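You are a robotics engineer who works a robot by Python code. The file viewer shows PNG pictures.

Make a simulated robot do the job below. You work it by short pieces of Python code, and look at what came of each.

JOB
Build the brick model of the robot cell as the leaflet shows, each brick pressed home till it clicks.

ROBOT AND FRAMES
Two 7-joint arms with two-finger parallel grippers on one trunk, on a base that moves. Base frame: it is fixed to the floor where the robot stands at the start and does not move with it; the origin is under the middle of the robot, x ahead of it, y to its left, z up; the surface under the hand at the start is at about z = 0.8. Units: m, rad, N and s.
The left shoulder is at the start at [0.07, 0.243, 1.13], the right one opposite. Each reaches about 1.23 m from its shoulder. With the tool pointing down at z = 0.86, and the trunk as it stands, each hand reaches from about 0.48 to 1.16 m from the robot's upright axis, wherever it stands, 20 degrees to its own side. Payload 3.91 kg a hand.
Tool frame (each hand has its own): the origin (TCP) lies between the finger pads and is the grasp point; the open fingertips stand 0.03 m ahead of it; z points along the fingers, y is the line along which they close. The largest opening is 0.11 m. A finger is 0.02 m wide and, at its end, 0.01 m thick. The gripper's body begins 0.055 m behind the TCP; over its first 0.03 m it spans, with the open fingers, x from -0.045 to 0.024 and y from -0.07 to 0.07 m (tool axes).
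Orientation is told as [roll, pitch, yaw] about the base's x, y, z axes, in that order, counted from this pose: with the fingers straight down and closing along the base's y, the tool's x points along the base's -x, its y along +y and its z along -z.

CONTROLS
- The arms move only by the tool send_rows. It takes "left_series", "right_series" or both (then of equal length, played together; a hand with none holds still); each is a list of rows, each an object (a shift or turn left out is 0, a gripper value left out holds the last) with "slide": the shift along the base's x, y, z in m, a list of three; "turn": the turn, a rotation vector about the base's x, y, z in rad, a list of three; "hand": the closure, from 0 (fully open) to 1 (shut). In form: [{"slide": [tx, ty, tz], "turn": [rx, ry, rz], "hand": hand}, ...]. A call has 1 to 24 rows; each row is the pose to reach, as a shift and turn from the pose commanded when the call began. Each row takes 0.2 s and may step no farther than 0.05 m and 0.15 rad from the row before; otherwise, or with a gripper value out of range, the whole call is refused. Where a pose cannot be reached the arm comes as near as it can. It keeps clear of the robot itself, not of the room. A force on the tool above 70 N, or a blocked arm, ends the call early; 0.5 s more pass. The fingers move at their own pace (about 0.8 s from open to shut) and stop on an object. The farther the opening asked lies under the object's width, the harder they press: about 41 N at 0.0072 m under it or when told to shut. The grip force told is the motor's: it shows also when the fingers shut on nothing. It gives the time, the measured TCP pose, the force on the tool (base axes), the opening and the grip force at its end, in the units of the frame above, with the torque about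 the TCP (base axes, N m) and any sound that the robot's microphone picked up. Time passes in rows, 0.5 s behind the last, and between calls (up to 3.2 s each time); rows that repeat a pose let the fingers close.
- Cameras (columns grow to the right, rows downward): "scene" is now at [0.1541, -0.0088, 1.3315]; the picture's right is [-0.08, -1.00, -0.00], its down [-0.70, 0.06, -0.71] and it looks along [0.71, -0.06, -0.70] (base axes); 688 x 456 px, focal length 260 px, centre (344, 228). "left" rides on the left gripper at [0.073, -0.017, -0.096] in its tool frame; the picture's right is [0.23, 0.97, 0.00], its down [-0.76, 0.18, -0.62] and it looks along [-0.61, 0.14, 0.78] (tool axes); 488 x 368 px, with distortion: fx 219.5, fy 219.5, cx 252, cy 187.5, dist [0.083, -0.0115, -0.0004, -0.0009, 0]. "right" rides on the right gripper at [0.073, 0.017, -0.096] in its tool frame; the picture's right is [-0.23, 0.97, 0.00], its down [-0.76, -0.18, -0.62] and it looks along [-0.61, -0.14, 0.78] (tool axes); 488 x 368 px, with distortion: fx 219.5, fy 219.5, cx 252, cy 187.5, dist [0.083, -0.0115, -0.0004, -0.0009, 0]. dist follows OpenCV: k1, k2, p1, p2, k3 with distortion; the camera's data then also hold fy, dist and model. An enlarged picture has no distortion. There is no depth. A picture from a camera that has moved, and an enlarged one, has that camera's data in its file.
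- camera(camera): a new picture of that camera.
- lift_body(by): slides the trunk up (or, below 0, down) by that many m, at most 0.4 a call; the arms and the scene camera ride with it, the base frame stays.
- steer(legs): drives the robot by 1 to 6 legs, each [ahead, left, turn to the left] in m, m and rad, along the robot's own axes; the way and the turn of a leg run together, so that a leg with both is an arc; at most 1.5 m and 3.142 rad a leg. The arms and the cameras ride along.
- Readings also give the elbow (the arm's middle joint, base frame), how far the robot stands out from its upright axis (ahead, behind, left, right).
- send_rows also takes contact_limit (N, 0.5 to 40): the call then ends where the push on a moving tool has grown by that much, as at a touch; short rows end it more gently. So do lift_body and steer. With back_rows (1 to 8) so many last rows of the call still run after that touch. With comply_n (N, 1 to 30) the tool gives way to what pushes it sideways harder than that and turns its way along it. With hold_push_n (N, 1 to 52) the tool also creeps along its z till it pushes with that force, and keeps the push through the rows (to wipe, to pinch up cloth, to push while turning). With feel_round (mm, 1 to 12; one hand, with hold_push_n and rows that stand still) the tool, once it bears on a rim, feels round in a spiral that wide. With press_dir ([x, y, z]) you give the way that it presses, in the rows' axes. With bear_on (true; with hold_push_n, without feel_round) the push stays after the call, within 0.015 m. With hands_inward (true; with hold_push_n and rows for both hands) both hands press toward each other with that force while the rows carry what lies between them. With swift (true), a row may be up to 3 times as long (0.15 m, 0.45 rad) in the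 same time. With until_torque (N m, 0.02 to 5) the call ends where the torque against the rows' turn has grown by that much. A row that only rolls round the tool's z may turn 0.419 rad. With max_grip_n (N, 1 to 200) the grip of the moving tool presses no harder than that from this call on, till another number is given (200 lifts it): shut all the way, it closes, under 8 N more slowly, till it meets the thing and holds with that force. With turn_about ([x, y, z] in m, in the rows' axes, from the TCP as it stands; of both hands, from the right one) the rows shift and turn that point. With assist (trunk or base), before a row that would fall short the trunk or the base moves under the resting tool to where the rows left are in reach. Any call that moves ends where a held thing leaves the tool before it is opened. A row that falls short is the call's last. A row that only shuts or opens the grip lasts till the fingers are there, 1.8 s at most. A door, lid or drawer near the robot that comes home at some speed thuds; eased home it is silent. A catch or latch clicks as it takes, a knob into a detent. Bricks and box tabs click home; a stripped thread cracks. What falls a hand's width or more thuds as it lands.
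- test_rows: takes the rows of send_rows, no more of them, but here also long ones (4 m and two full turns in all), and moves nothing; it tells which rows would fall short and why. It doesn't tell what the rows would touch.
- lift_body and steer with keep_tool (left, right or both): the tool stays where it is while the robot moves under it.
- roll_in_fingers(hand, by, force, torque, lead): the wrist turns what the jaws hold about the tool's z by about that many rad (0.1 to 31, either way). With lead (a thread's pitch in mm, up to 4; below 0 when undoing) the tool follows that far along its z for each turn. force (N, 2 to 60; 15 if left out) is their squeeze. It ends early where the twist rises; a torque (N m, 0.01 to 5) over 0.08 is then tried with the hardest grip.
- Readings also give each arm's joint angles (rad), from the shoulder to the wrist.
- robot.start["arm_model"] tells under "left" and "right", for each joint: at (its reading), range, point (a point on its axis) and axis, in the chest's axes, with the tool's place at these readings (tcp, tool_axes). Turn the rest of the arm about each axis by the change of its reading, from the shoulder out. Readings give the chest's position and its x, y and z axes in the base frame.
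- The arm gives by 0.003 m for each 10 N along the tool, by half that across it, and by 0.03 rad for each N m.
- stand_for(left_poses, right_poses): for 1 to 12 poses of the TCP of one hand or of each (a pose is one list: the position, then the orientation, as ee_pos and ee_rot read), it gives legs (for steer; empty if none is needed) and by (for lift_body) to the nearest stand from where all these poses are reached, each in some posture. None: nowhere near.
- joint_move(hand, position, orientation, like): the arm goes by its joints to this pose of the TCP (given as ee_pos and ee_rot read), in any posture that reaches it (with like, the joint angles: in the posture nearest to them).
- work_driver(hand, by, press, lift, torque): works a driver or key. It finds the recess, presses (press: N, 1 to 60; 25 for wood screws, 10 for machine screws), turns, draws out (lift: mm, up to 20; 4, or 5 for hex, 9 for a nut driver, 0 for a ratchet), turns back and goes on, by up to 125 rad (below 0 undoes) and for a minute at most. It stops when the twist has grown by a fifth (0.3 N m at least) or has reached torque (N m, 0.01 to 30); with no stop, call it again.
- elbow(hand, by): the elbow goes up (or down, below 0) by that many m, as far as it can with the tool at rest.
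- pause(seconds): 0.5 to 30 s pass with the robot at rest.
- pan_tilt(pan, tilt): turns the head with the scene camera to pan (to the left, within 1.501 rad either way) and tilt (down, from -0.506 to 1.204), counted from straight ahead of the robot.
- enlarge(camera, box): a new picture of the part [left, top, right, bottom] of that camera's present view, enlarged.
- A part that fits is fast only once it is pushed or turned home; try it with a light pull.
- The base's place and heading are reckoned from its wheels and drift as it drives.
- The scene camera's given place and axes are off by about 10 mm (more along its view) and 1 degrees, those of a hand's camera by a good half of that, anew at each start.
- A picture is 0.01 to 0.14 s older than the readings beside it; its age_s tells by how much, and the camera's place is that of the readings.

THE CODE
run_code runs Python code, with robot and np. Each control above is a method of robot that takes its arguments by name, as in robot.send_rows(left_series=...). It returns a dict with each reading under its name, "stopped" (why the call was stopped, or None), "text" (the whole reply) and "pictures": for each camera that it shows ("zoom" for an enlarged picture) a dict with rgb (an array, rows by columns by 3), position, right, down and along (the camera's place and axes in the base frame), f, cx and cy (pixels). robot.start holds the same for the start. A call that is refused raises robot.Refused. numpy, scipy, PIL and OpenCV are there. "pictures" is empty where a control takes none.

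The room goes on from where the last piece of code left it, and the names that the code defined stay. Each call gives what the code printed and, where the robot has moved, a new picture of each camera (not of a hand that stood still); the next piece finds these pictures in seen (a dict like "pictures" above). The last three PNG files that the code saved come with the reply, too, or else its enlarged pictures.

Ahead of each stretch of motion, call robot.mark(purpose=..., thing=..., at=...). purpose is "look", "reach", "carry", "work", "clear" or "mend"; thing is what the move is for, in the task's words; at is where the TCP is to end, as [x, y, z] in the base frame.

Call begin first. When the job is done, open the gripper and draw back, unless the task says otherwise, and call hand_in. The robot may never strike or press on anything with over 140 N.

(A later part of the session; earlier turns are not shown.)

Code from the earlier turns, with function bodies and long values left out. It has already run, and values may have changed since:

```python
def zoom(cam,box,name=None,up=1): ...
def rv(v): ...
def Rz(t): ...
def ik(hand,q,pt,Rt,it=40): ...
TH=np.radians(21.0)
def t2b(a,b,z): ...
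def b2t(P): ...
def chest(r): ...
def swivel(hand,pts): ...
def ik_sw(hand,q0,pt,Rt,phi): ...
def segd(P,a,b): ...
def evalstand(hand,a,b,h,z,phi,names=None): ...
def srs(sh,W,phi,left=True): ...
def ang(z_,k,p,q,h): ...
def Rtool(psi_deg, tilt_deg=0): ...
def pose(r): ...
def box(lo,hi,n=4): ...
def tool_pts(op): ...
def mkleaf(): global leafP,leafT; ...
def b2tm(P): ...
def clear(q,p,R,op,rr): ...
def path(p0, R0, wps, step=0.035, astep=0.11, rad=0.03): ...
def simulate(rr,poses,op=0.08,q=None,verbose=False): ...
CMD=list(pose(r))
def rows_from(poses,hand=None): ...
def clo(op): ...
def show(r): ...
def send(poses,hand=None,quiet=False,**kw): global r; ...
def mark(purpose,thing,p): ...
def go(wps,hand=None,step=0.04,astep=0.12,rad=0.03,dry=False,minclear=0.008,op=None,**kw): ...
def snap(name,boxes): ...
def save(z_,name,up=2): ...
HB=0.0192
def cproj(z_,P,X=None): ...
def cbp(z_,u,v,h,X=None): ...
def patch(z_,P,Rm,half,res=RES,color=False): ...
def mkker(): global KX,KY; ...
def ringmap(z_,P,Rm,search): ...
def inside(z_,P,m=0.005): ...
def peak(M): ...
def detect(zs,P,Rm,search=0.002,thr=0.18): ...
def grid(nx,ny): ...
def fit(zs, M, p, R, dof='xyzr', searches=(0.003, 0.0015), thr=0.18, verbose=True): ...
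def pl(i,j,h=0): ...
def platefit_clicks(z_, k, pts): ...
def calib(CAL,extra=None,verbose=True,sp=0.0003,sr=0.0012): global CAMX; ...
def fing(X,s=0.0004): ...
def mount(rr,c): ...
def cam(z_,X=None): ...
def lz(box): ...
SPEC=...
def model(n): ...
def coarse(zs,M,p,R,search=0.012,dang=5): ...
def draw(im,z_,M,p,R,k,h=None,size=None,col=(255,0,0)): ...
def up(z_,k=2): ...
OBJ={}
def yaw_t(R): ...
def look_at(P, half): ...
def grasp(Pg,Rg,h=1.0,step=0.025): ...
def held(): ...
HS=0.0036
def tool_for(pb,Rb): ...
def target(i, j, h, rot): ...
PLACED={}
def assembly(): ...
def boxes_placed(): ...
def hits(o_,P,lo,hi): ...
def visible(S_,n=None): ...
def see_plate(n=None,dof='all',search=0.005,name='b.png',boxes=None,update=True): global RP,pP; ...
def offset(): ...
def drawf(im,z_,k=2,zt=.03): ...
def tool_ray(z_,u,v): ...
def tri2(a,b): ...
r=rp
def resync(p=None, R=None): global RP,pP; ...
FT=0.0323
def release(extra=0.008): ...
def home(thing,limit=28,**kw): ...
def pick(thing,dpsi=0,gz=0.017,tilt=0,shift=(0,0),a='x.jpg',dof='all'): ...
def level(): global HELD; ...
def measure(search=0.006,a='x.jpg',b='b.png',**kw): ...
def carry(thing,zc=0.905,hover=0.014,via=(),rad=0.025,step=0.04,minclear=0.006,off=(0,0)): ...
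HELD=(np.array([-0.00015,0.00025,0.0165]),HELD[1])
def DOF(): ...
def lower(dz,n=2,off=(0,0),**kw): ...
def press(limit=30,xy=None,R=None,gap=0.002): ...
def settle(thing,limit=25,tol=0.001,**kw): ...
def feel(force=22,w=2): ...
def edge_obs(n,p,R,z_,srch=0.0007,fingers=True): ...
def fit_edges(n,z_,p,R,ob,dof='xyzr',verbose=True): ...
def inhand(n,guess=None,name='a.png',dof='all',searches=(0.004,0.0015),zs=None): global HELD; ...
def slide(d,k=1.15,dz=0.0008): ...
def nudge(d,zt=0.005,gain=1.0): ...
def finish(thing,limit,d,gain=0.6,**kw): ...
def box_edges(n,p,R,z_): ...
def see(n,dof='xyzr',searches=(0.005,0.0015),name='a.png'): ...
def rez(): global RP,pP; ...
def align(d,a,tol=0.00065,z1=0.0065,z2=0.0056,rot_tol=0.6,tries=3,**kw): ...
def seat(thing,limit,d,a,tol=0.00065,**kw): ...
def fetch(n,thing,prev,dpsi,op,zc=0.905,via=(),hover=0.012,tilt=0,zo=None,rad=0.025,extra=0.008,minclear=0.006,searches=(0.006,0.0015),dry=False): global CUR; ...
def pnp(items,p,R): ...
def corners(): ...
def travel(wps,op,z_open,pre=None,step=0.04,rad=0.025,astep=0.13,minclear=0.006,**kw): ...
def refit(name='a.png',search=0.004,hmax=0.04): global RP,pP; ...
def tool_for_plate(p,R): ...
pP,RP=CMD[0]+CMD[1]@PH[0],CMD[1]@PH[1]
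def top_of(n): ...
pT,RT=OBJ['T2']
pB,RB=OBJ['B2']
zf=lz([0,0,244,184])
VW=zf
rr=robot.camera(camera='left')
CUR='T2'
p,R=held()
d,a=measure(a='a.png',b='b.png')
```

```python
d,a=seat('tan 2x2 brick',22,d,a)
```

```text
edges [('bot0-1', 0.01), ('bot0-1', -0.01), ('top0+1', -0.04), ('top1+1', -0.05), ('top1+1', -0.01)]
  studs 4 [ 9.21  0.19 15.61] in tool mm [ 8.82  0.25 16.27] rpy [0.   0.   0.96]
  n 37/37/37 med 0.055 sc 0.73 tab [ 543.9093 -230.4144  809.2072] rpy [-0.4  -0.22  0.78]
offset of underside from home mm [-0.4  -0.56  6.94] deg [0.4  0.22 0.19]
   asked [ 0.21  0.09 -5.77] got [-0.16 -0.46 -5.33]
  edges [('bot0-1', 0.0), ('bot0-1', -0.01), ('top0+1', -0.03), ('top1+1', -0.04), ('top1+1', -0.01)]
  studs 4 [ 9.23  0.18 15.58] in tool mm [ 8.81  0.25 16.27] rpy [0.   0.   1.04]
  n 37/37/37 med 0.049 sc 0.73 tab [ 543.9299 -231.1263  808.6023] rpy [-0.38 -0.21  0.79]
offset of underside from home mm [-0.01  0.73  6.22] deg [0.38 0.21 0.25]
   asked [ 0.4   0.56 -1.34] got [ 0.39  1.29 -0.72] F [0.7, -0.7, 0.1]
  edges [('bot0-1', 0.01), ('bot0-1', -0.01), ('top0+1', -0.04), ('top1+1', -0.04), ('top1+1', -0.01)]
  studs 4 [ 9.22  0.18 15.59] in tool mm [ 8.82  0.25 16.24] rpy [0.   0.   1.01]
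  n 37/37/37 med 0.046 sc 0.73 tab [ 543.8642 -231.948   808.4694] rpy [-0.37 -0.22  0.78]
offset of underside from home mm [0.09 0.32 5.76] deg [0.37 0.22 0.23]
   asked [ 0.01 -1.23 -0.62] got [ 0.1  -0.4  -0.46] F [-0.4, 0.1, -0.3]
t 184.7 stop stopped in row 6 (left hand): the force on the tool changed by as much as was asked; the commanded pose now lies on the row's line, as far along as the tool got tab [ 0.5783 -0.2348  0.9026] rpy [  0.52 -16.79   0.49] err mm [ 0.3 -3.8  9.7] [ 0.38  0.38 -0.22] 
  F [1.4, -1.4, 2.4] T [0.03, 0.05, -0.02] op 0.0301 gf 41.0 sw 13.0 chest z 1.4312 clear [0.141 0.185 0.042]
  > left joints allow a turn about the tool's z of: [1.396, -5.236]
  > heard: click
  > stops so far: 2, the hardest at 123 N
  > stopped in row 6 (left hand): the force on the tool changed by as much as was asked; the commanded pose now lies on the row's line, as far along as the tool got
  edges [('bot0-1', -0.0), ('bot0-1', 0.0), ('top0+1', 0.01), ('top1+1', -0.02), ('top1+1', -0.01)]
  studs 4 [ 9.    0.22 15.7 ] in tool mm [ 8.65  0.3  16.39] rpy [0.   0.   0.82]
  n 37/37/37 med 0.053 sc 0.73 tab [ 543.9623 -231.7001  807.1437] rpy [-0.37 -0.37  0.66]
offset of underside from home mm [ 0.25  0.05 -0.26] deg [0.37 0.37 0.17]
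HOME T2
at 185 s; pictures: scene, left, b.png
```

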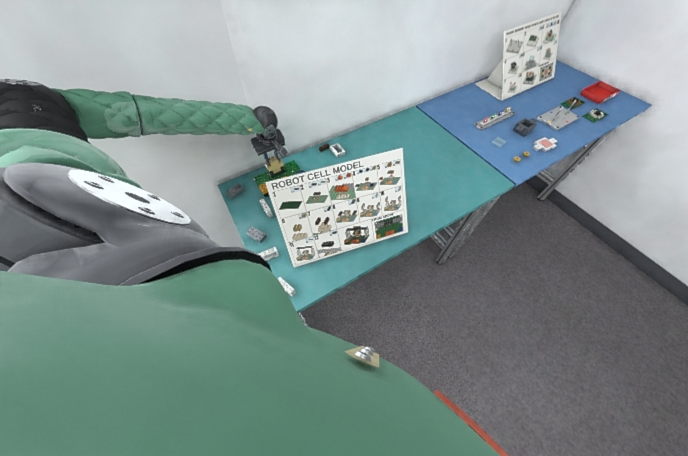

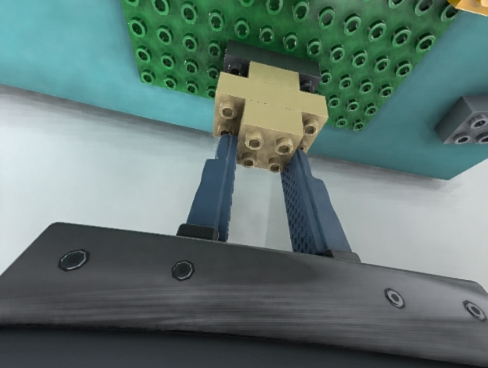

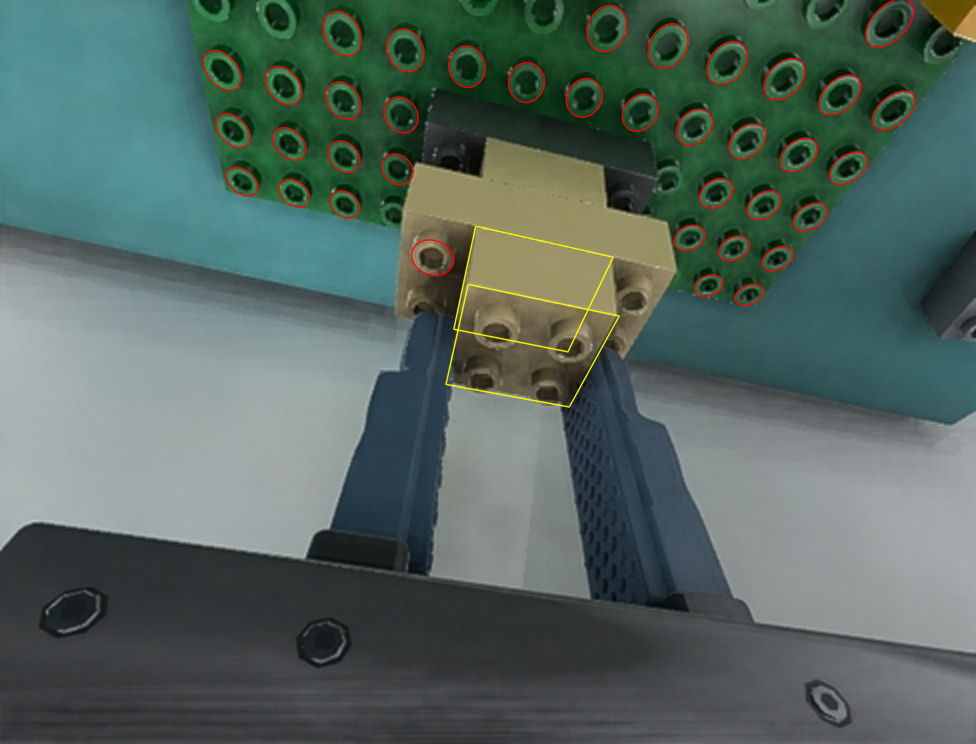

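```python
z1=zoom('scene',[280,205,362,265]);z2=zoom('scene',[335,185,415,250])
z=zoom('scene',[305,208,345,240],'a.png',1.4)
save(z1,'b.png',1.5);save(z2,'c.png',1.5)
```

```text
at 185 s; pictures: a.png, b.png, c.png
```

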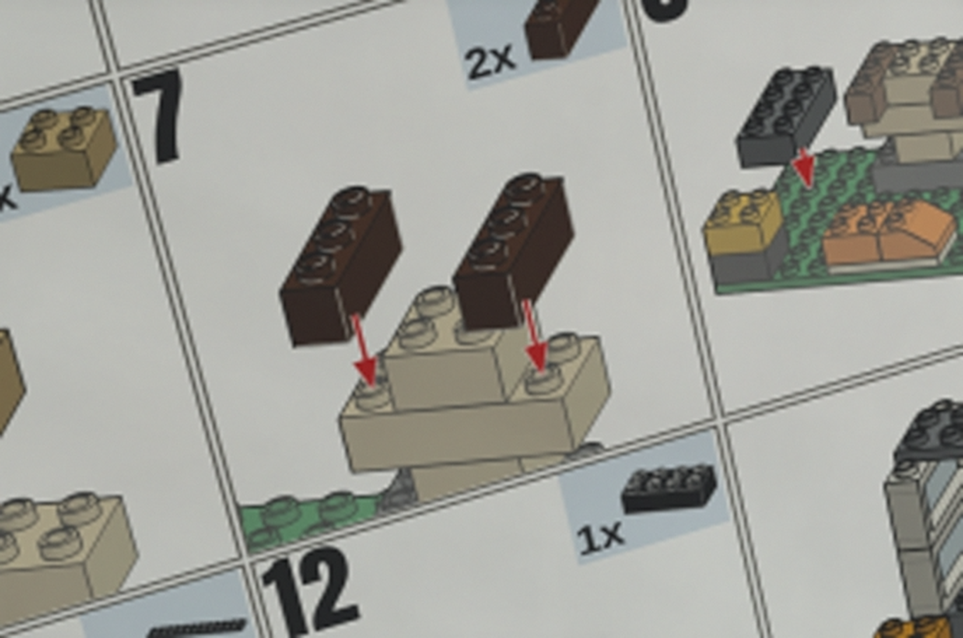

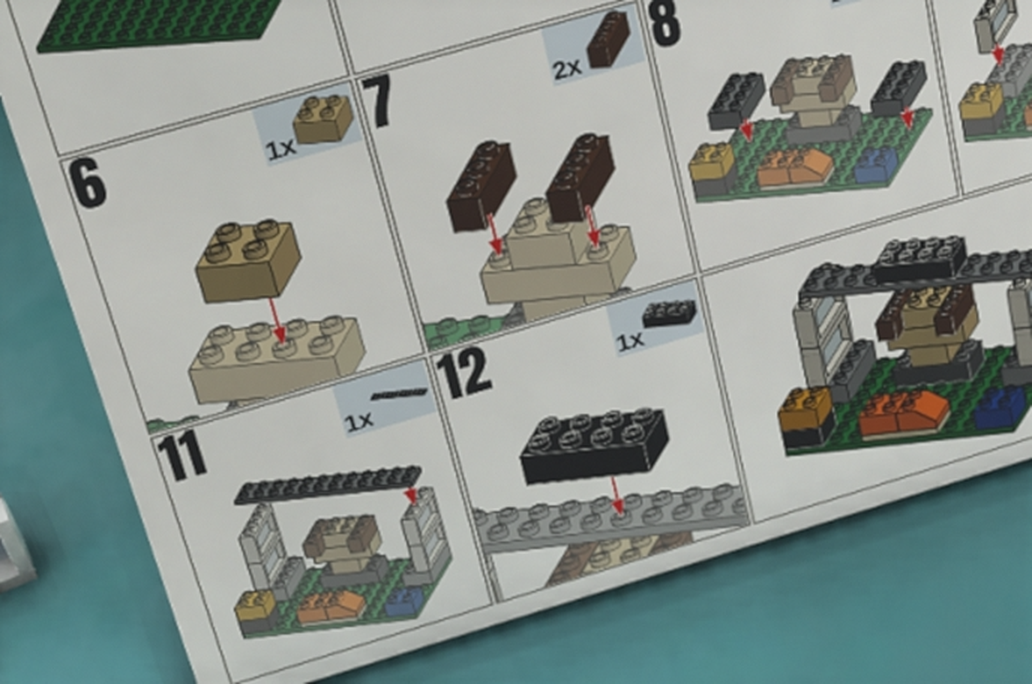

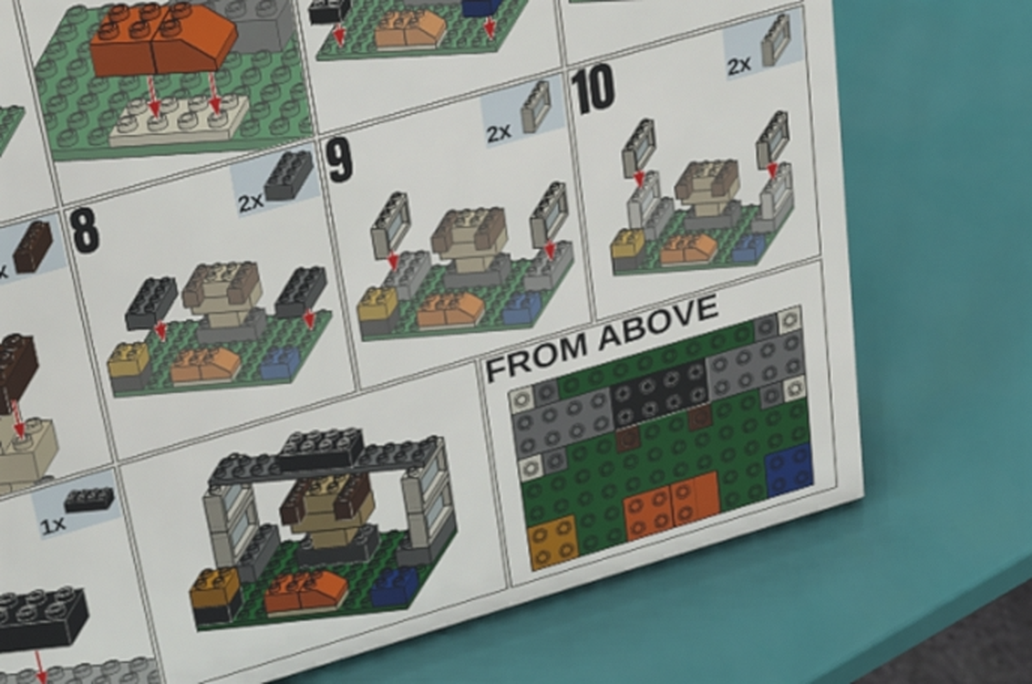

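```python
zt=top_of('T2');print(zt,b2t(OBJ['B1'][0]),yaw_t(OBJ['B1'][1]))
fetch('B1','brown 1x3 brick','tan 2x2 brick',90,0.060,zc=zt+FT+0.026,zo=zt+FT-0.01,hover=0.012,searches=(0.007,0.0015))
```

```text
0.8838 [ 0.3757 -0.1649  0.82  ] 6.781905371669079
sim 17 {'arm': 0.026, 'grip': 0.037, 'wall': 0.041, 'jl': 0.46, 'sw': 24.0, 'err': 0.0}
t 189.3 stop None tab [ 0.3733 -0.1665  0.8643] rpy [ 0.34  0.29 96.4 ] err mm [-1.6 -2.4  0. ] [-0.41  0.17 -0.38] 
  F [0.0, 0.0, -0.4] T [0.02, 0.0, 0.02] op 0.0605 gf 0.0 sw 23.0 chest z 1.4315 clear [0.025 0.062 0.149]
  > left joints allow a turn about the tool's z of: [3.142, -2.618]
  > stops so far: 2, the hardest at 123 N
  n 3/3/3 med 0.019 sc 0.59 tab [ 376.0763 -165.2908  821.9861] rpy [0.   0.   7.23]
  edges [('top0-1', -0.06), ('top0-1', 0.0), ('top0+1', -0.0), ('top0+1', -0.02), ('bot1-1', -0.0), ('bot1-1', 0.0), ('top1+1', 0.05), ('top1+1', 0.05)]
  -> B1 [ 376.1137 -165.0924  821.8203] 7.35
at 189 s; pictures: scene, left, a.png
```

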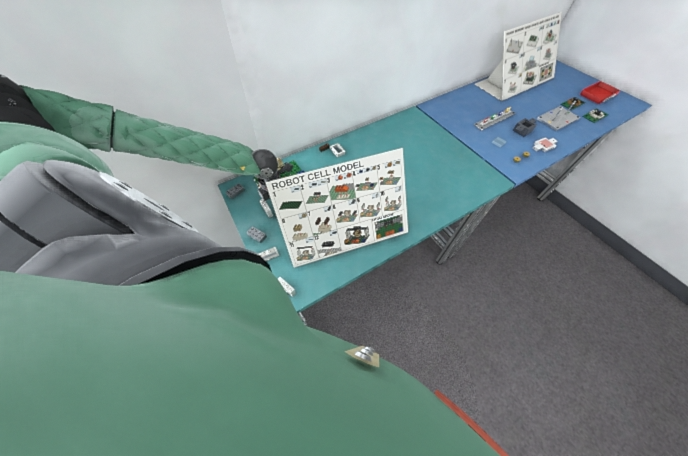

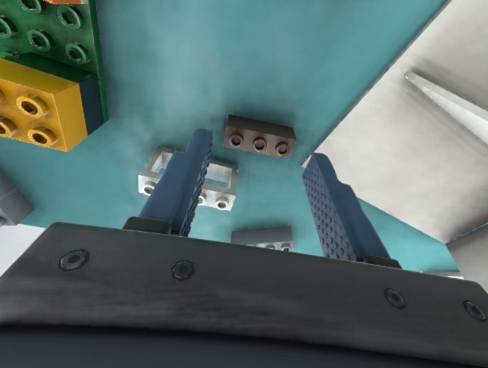

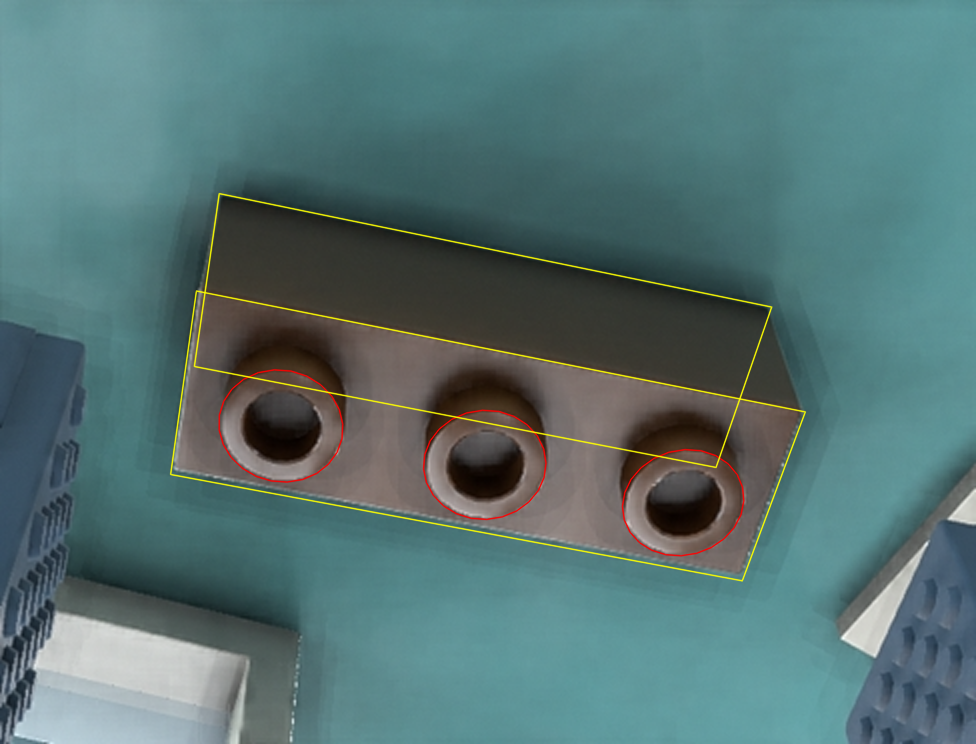

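```python
z_=look_at(np.vstack([OBJ['B1'][0]+grid(3,1)@OBJ['B1'][1].T,OBJ['B1'][0]+grid(3,1)@OBJ['B1'][1].T-[0,0,HB+HS]]),0.016)
pB,RB=OBJ['B1']
print('foot corner rel',(RB.T@(cbp(z_,420,320,pB[2]-HB-HS+0.002)-pB)*1e3).round(1),(RB.T@(cbp(z_,486,232,pB[2]-HB-HS)-pB)*1e3).round(1))
pick('brown 1x3 brick',90,gz=0.017,shift=(0,0.003),a='a.png',dof='xyzr')
assert 0.044<r['left_opening']<0.049 and HELD[0][2]>0.0135
```

```text
foot corner rel [-40.9  23.4 -20.8] [-46.8   3.6 -22.8]
t 191.2 stop None tab [ 0.3726 -0.1642  0.8391] rpy [ 0.29  0.4  97.2 ] err mm [-2.4 -3.2  0.3] [-0.49  0.06 -0.15] 
  F [-0.1, 1.1, 2.2] T [-0.01, 0.0, 0.01] op 0.0464 gf 41.3 sw 24.0 chest z 1.4341 clear [0.028 0.073 0.152]
  > left_mean force: [0.23, 0.27, 0.67]
  > left joints allow a turn about the tool's z of: [3.316, -2.618]
  > stops so far: 2, the hardest at 123 N
  edges [('bot1-1', -0.01), ('bot1-1', -0.01), ('top1+1', 0.03), ('top1+1', 0.03)]
  studs 3 [ 2.78  0.4  18.47] in tool mm [ 3.    0.33 18.06] rpy [0.   0.   7.03]
at 191 s; pictures: scene, left, a.png
```

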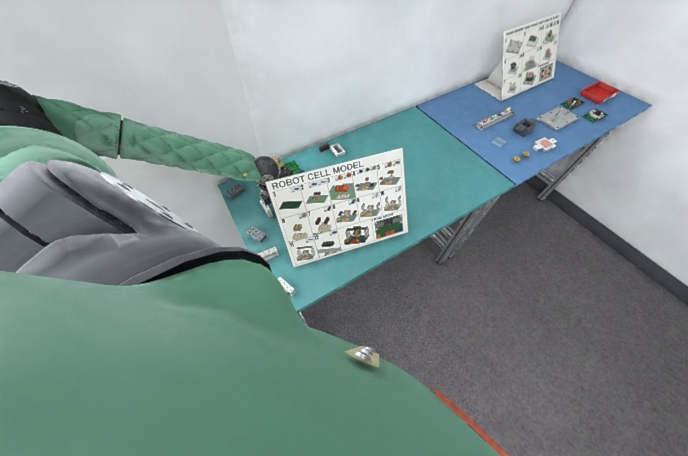

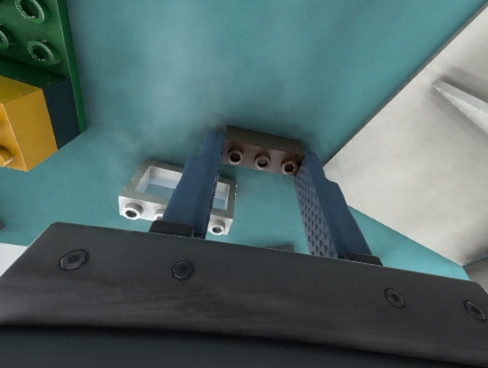

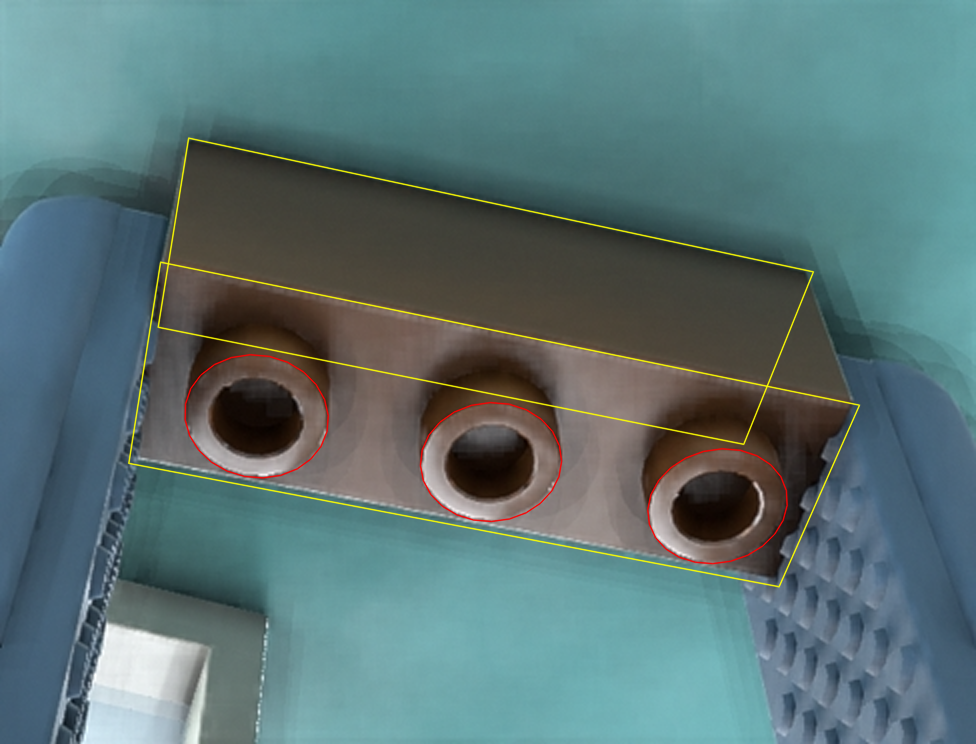

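```python
TGT=(4,5,4*HB,0)
carry('brown 1x3 brick',zc=0.915,hover=0.026,off=(0,0.001))
d,a=measure(a='a.png',b='b.png')
```

```text
sim 8 {'arm': 0.026, 'grip': 0.047, 'wall': 0.023, 'jl': 0.49, 'sw': 15.0, 'err': 0.0}
t 193.5 stop None tab [ 0.5648 -0.2059  0.9273] rpy [ 0.29  0.17 90.5 ] err mm [-2.  -3.4 -0.6] [-0.27  0.2  -0.48] 
  F [0.7, 0.2, 0.2] T [-0.03, 0.01, -0.01] op 0.0464 gf 41.1 sw 15.0 chest z 1.4321 clear [0.184 0.217 0.025]
  > left joints allow a turn about the tool's z of: [2.618, -3.142]
  > stops so far: 2, the hardest at 123 N
  edges [('bot1-1', 0.03), ('bot1-1', -0.01), ('top1+1', -0.04), ('top1+1', 0.02)]
  studs 3 [ 2.84  0.39 18.52] in tool mm [ 2.68  0.43 18.79] rpy [0.   0.   0.77]
  n 37/37/37 med 0.081 sc 0.62 tab [ 543.828  -229.9548  807.7755] rpy [ 0.44 -0.11  0.62]
offset of underside from home mm [ 0.14  0.18 24.27] deg [-0.43  0.11  0.15]
at 193 s; pictures: scene, left, a.png, b.png
```

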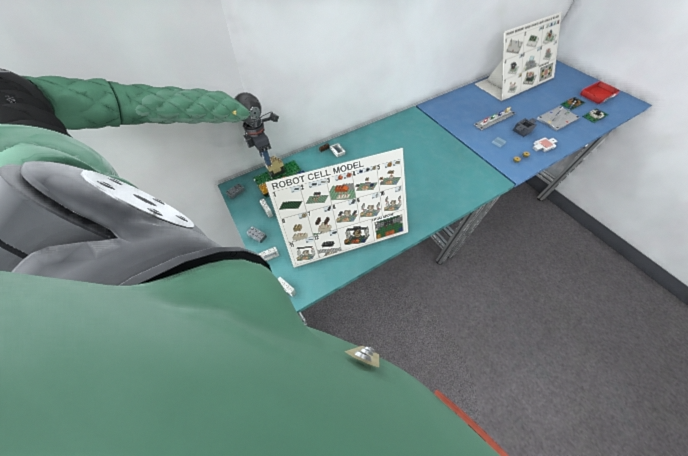

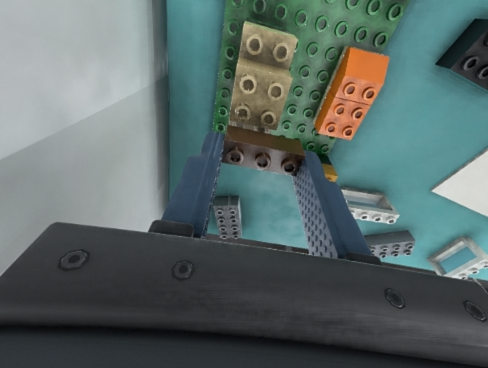

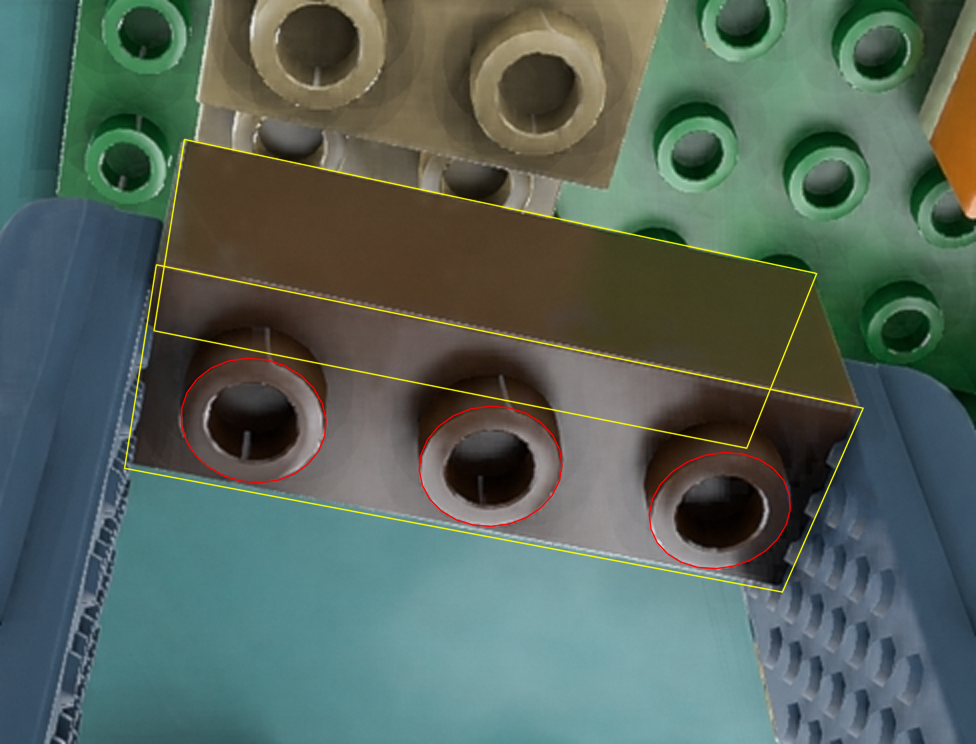

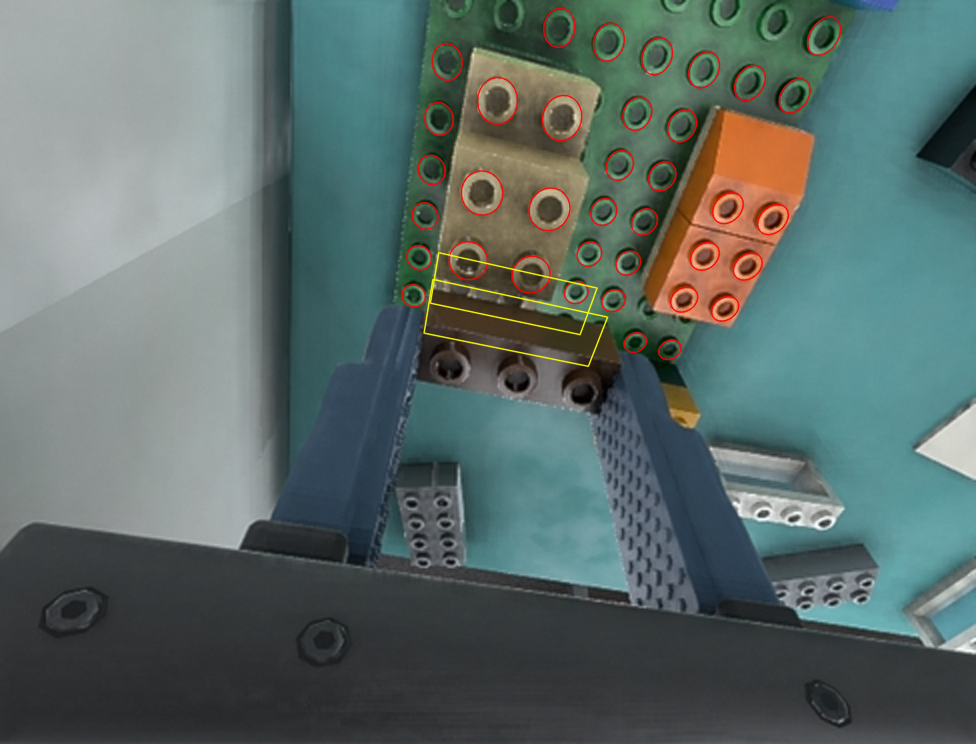

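```python
def beside(d,bias,z1=0.0068):
    dv=np.r_[-d[:2]+bias,z1-d[2]];p0=CMD[0].copy();R=CMD[1].copy();d0=d
    n=max(2,int(np.ceil(-dv[2]/0.005)))
    send([(p0+RP@np.r_[dv[:2],dv[2]*(k/n if k>1 else 0.4/n)],R) for k in range(1,n+1)],quiet=True,contact_limit=5)
    if r['stopped']: CMD[0]=np.r_[CMD[0][:2],r['left_ee_pos'][2]]
    d,a=measure(0.004,a='a.png');print('   asked',(dv*1e3).round(2),'got',((d-d0)*1e3).round(2),'F',r['left_force']);return d,a
d,a=beside(d,np.array([0,0.0012]))
```

```text
edges [('bot1-1', 0.0), ('bot1-1', -0.04), ('top1+1', 0.03), ('top1+1', 0.08)]
  studs 3 [ 2.81  0.42 18.56] in tool mm [ 3.2  0.3 17.8] rpy [0.   0.   0.42]
  n 34/35/35 med 0.092 sc 0.62 tab [ 543.4911 -231.0832  808.6696] rpy [ 0.41 -0.23  1.  ]
offset of underside from home mm [0.79 1.62 6.84] deg [-0.42  0.23 -0.57]
   asked [ -0.14   1.02 -17.47] got [  0.65   1.43 -17.43] F [-0.4, 0.4, 0.1]
at 195 s; pictures: scene, left, a.png, b.png
```

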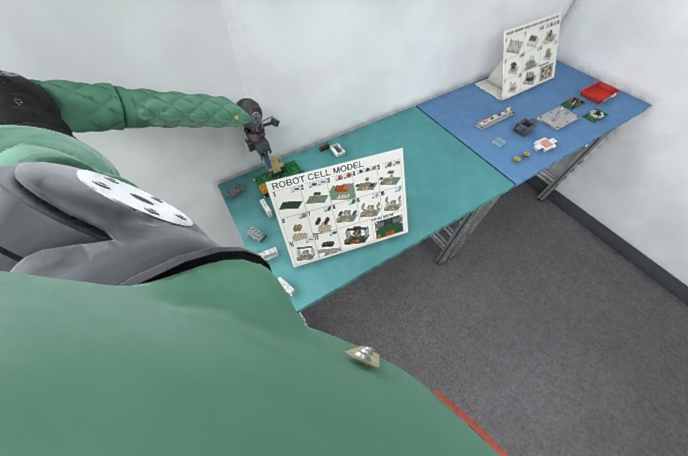

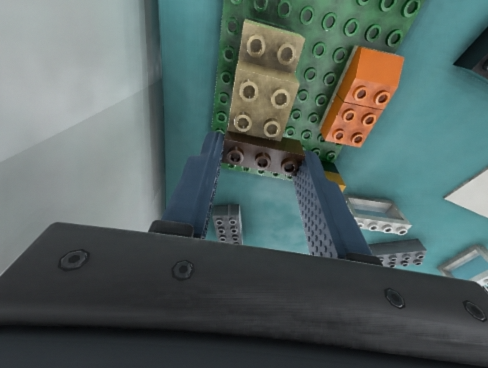

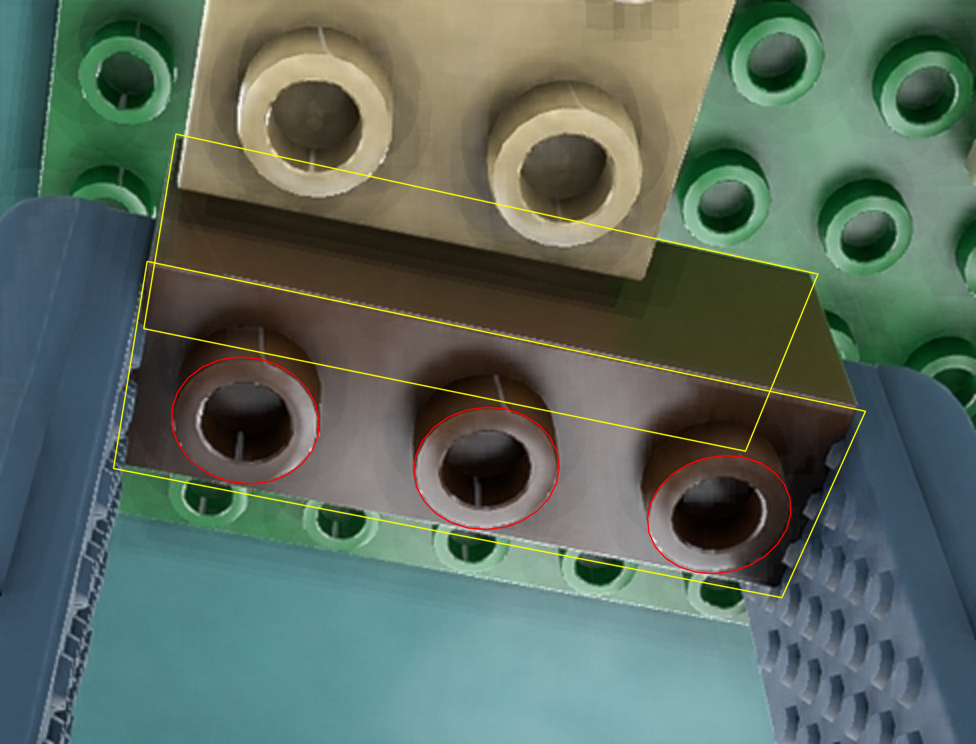

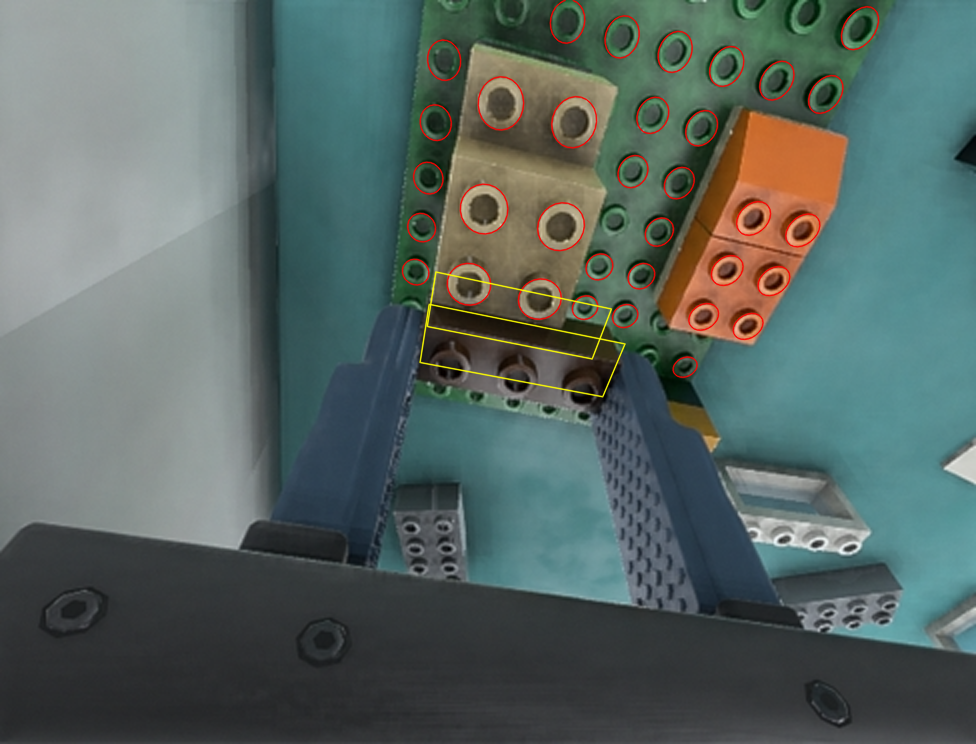

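```python
HELD=(np.array([2.83,0.40,18.5])*1e-3,CMD[1].T@Rz(TH+np.radians(0.7)))
def mfix(search=0.003,b='b.png',**kw):
    # the held pose is kept; its studs are only checked
    p,R=held();M=model(CUR);nx,ny,h=SPEC[CUR][:3]
    z_=look_at(np.vstack([p+grid(nx,ny)@R.T,p+grid(nx,ny)@R.T-[0,0,h+HS]]),0.012)
    p2,R2,ob=fit([z_],M,p,R,'xyr',(0.002,0.0012),verbose=False);print('  studs moved in hand',(RP.T@(p2-p)*1e3).round(2),round(yaw_t(R2)-yaw_t(R),2))
    im=up(z_);draw(im,z_,M,p,R,2,h,(nx,ny));save(im,'a.png',1)
    see_plate(CUR,search=search,name=b,**kw);return offset()
def step(dv,d,**kw):
    send([(CMD[0]+RP@dv,CMD[1].copy())],quiet=True)
    d2,a2=mfix(**kw);print('   asked',(np.array(dv)*1e3).round(2),'got',((d2-d)*1e3).round(2),'F',r['left_force']);return d2,a2
d,a=offset()
d,a=step(np.r_[-d[0],-d[1]-0.0002,0.0058-d[2]],d)
```

```text
offset of underside from home mm [0.69 1.99 6.14] deg [-0.42  0.23 -0.3 ]
  studs moved in hand [-0.02 -0.01  0.  ] -0.11
  n 34/35/35 med 0.089 sc 0.62 tab [ 543.4202 -231.4782  808.6579] rpy [ 0.4  -0.25  0.99]
offset of underside from home mm [0.09 0.18 5.81] deg [-0.4   0.25 -0.29]
   asked [-0.69 -2.19 -0.34] got [-0.6  -1.8  -0.33] F [0.3, 0.3, -0.4]
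at 195 s; pictures: scene, a.png, b.png
```

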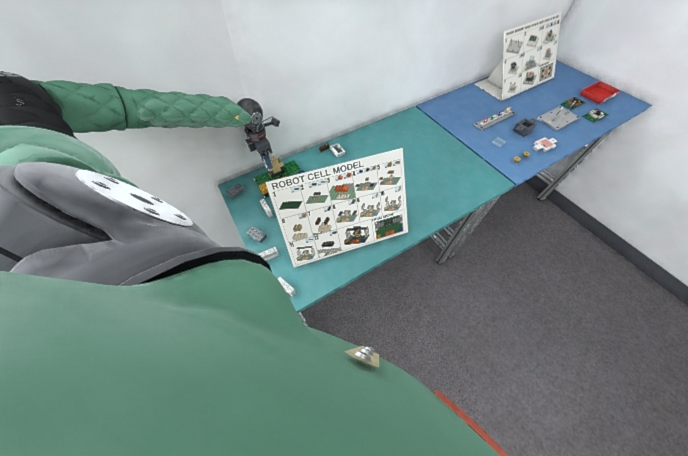

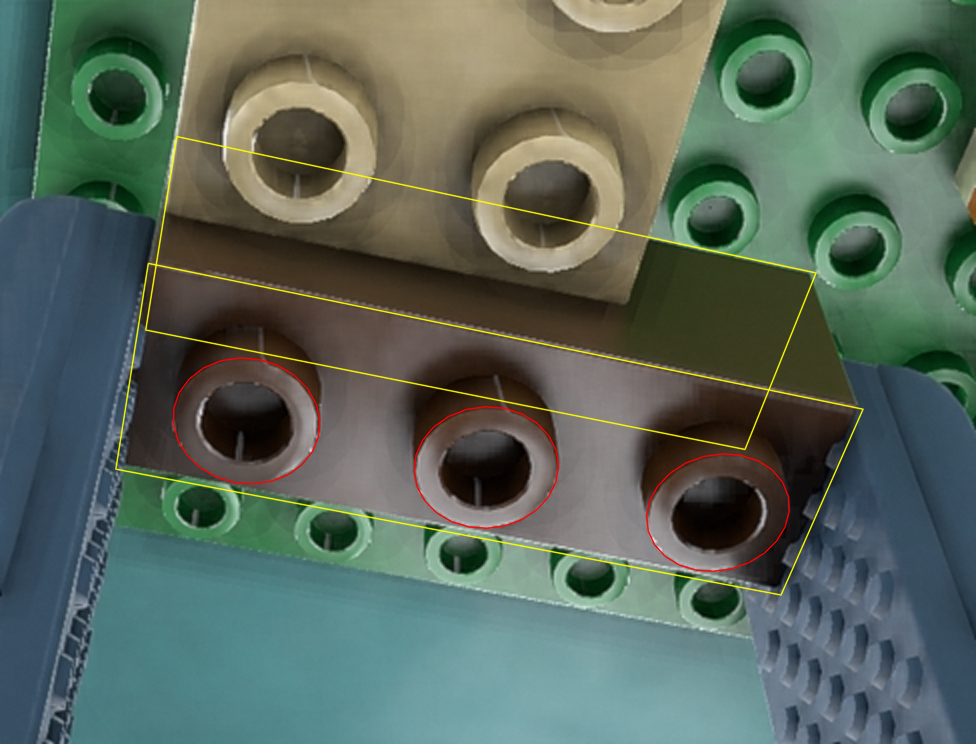

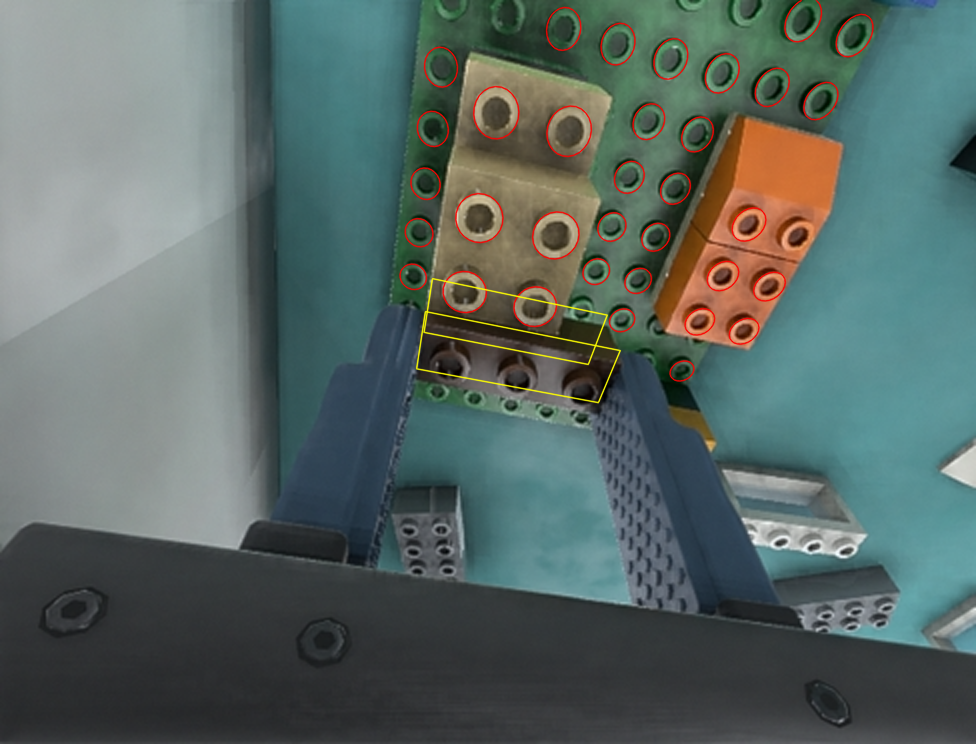

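```python
def press2(thing,limit,d,row=0.002,gain=0.6,**kw):
    p0=CMD[0].copy();R=CMD[1].copy();xy=(p0-RP@np.r_[d[:2]*gain,0])[:2]
    mark('work',thing,np.r_[xy,p0[2]-d[2]])
    D=max(0,d[2])+limit*0.0003+0.003;n=int(np.ceil(D/row))
    send([(np.r_[xy,p0[2]-D*k/n],R) for k in range(1,n+1)],contact_limit=limit)
    if r['stopped']: CMD[0]=np.r_[xy,r['left_ee_pos'][2]-0.0005]
    d,a=mfix(0.005,**kw)
    if 'click' in r['text']: PLACED[CUR]=TGT; rez(); print('HOME',CUR)
    return d,a
d,a=press2('brown 1x3 brick',11,d)
```

```text
t 197.5 stop stopped in row 7 (left hand): the force on the tool changed by as much as was asked; the commanded pose now lies on the row's line, as far along as the tool got tab [ 0.567  -0.2087  0.9038] rpy [ 0.34  0.34 90.61] err mm [ 1.3 -3.9  5.9] [-0.45  0.19 -0.36] 
  F [0.2, 0.3, 1.7] T [-0.03, -0.04, 0.05] op 0.0464 gf 41.1 sw 15.0 chest z 1.4329 clear [0.178 0.224 0.023]
  > left joints allow a turn about the tool's z of: [2.618, -3.142]
  > heard: click
  > stops so far: 2, the hardest at 123 N
  > stopped in row 7 (left hand): the force on the tool changed by as much as was asked; the commanded pose now lies on the row's line, as far along as the tool got
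  studs moved in hand [-0.01 -0.01  0.  ] -0.08
  n 34/35/35 med 0.075 sc 0.61 tab [ 543.6225 -231.5333  808.4356] rpy [ 0.38 -0.37  0.45]
offset of underside from home mm [-0.31  0.29 -0.75] deg [-0.38  0.37  0.25]
HOME B1
at 197 s; pictures: scene, left, a.png, b.png
```

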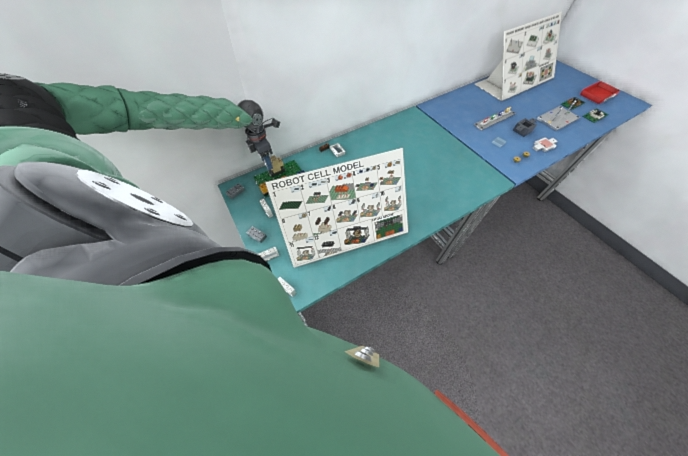

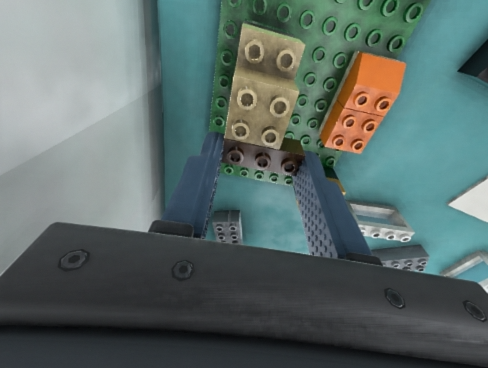

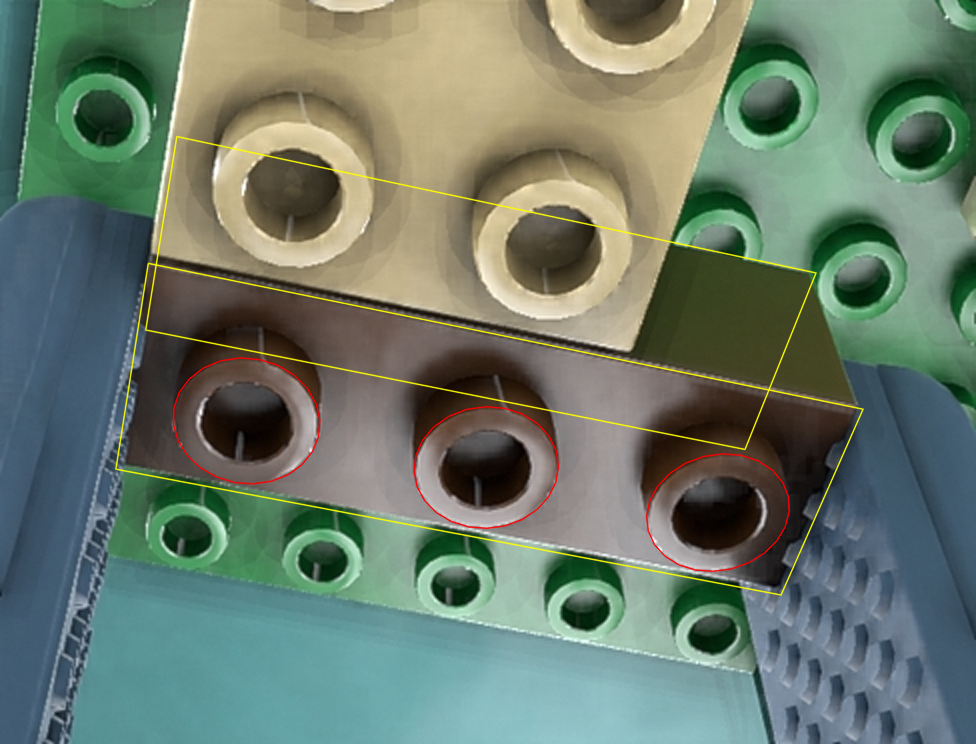

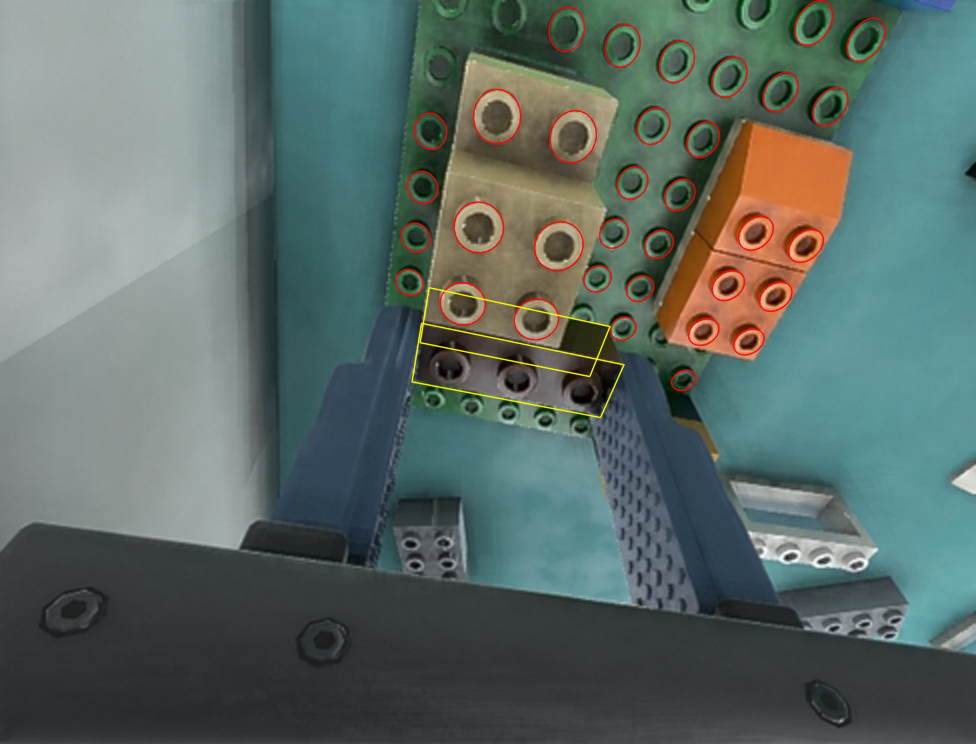

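```python
zt0=OBJ['B2'][0][2]-HB-HS
c1=cbp(VW,514/2,336/2,zt0+.0158);c2=cbp(VW,553/2,285/2,zt0);c3=cbp(VW,229/2,295/2,zt0+.0158);c4=cbp(VW,423/2,0,zt0+.0158);c5=cbp(VW,73/2,0,zt0+.0158)
for c in(c1,c2,c3,c4,c5):print(b2t(c), (OBJ['B2'][1].T@(c-OBJ['B2'][0])*1e3).round(1))
print(np.degrees(np.arctan2(*b2t(c1)[1::-1]-b2t(c4)[1::-1])),np.degrees(np.arctan2(*b2t(c3)[1::-1]-b2t(c5)[1::-1])))
zt=top_of('B1')
fetch('B2','brown 1x3 brick','brown 1x3 brick',-90,0.060,zc=zt+FT+0.026,zo=zt+FT-0.01,hover=0.012,tilt=3,dry=True)
```

```text
[ 0.5916 -0.5015  0.8158] [-24.5  14.4  -7. ]
[ 0.5924 -0.5017  0.8   ] [-24.8  13.6 -22.8]
[ 0.5909 -0.5395  0.8158] [-62.3  18.1  -7. ]
[ 0.5538 -0.4994  0.8158] [-19.4  51.9  -7. ]
[ 0.5584 -0.5383  0.8158] [-58.5  50.4  -7. ]
-3.151213393475131 -2.028559174683231
[ 0.5672 -0.2051  0.9254] [ 0.185  0.219  0.023  0.896 15.737  0.   ]
[ 0.5698 -0.2251  0.9421] [ 0.189  0.226  0.017  0.863 12.583  0.   ]
[ 0.5728 -0.2484  0.9421] [0.187 0.238 0.01  0.817 9.183 0.   ]
[ 0.5758 -0.2716  0.9421] [0.183 0.244 0.004 0.775 5.996 0.   ]
[ 0.5788 -0.2949  0.9421] [ 0.179  0.25  -0.001  0.738  3.049  0.   ]
[ 0.5818 -0.3181  0.9421] [ 0.174  0.257 -0.005  0.706  0.353  0.   ]
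[ 0.5849 -0.3414  0.9421] [ 0.168  0.265 -0.008  0.679 -2.093  0.   ]
[ 0.5879 -0.3646  0.9421] [ 0.162  0.274 -0.009  0.657 -4.299  0.   ]
[ 0.5909 -0.3879  0.9421] [ 0.155  0.274 -0.01   0.639 -6.277  0.   ]
[ 0.5939 -0.4111  0.9421] [ 0.149  0.274 -0.009  0.625 -8.046  0.   ]
[ 0.5969 -0.4343  0.9421] [ 0.141  0.275 -0.007  0.616 -9.625  0.   ]
[ 0.5999 -0.4576  0.9421] [  0.134   0.278  -0.004   0.61  -11.031   0.   ]
[ 0.6023 -0.4759  0.9219] [  0.119   0.282  -0.001   0.633 -11.737   0.   ]
[ 0.6023 -0.4761  0.8821] [  0.099   0.289  -0.001   0.683 -11.31    0.   ]
[ 0.6023 -0.4761  0.8643] [  0.09    0.294  -0.001   0.705 -11.174   0.   ]
[ 0.6023 -0.4761  0.8503] [  0.083   0.298  -0.001   0.723 -11.096   0.   ]
[ 0.6023 -0.4761  0.8363] [  0.075   0.303  -0.001   0.741 -11.043   0.   ]
at 197 s; pictures: none, as the robot has not moved
```

```python
Rg=Rtool(4.6,4)
OBJ['B2'][0]=OBJ['B2'][0]+Rz(TH)@[-0.002,0,0]
fetch('B2','brown 1x3 brick','brown 1x3 brick',-90,0.058,zc=zt+FT+0.024,zo=zt+FT-0.01,hover=0.012,tilt=4,via=[(t2b(0.57,-0.43,0.925),Rtool(12,4))],minclear=0.001)
```

```text
sim 16 {'arm': 0.089, 'grip': 0.219, 'wall': 0.003, 'jl': 0.63, 'sw': -11.0, 'err': 0.0}
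t 201.8 stop None tab [ 0.5983 -0.4778  0.8664] rpy [ 0.23 -3.72  4.38] err mm [-0.7 -2.1  2.2] [ 0.09  0.35 -0.16] 
  F [0.1, 0.1, 0.5] T [0.01, 0.04, 0.0] op 0.0585 gf 0.2 sw -10.0 chest z 1.4321 clear [0.092 0.289 0.004]
  > left joints allow a turn about the tool's z of: [1.047, -5.236]
  > stops so far: 2, the hardest at 123 N
  n 3/3/3 med 0.001 sc 0.68 tab [ 603.2202 -476.0588  820.1787] rpy [ 0.    0.   94.62]
  edges [('top0+1', -0.0), ('top0+1', 0.0), ('top1-1', 0.01), ('top1-1', 0.01), ('bot1+1', -0.03), ('bot1+1', -0.02)]
  -> B2 [ 604.1183 -475.7876  818.7833] 94.65
at 202 s; pictures: scene, left, a.png
```

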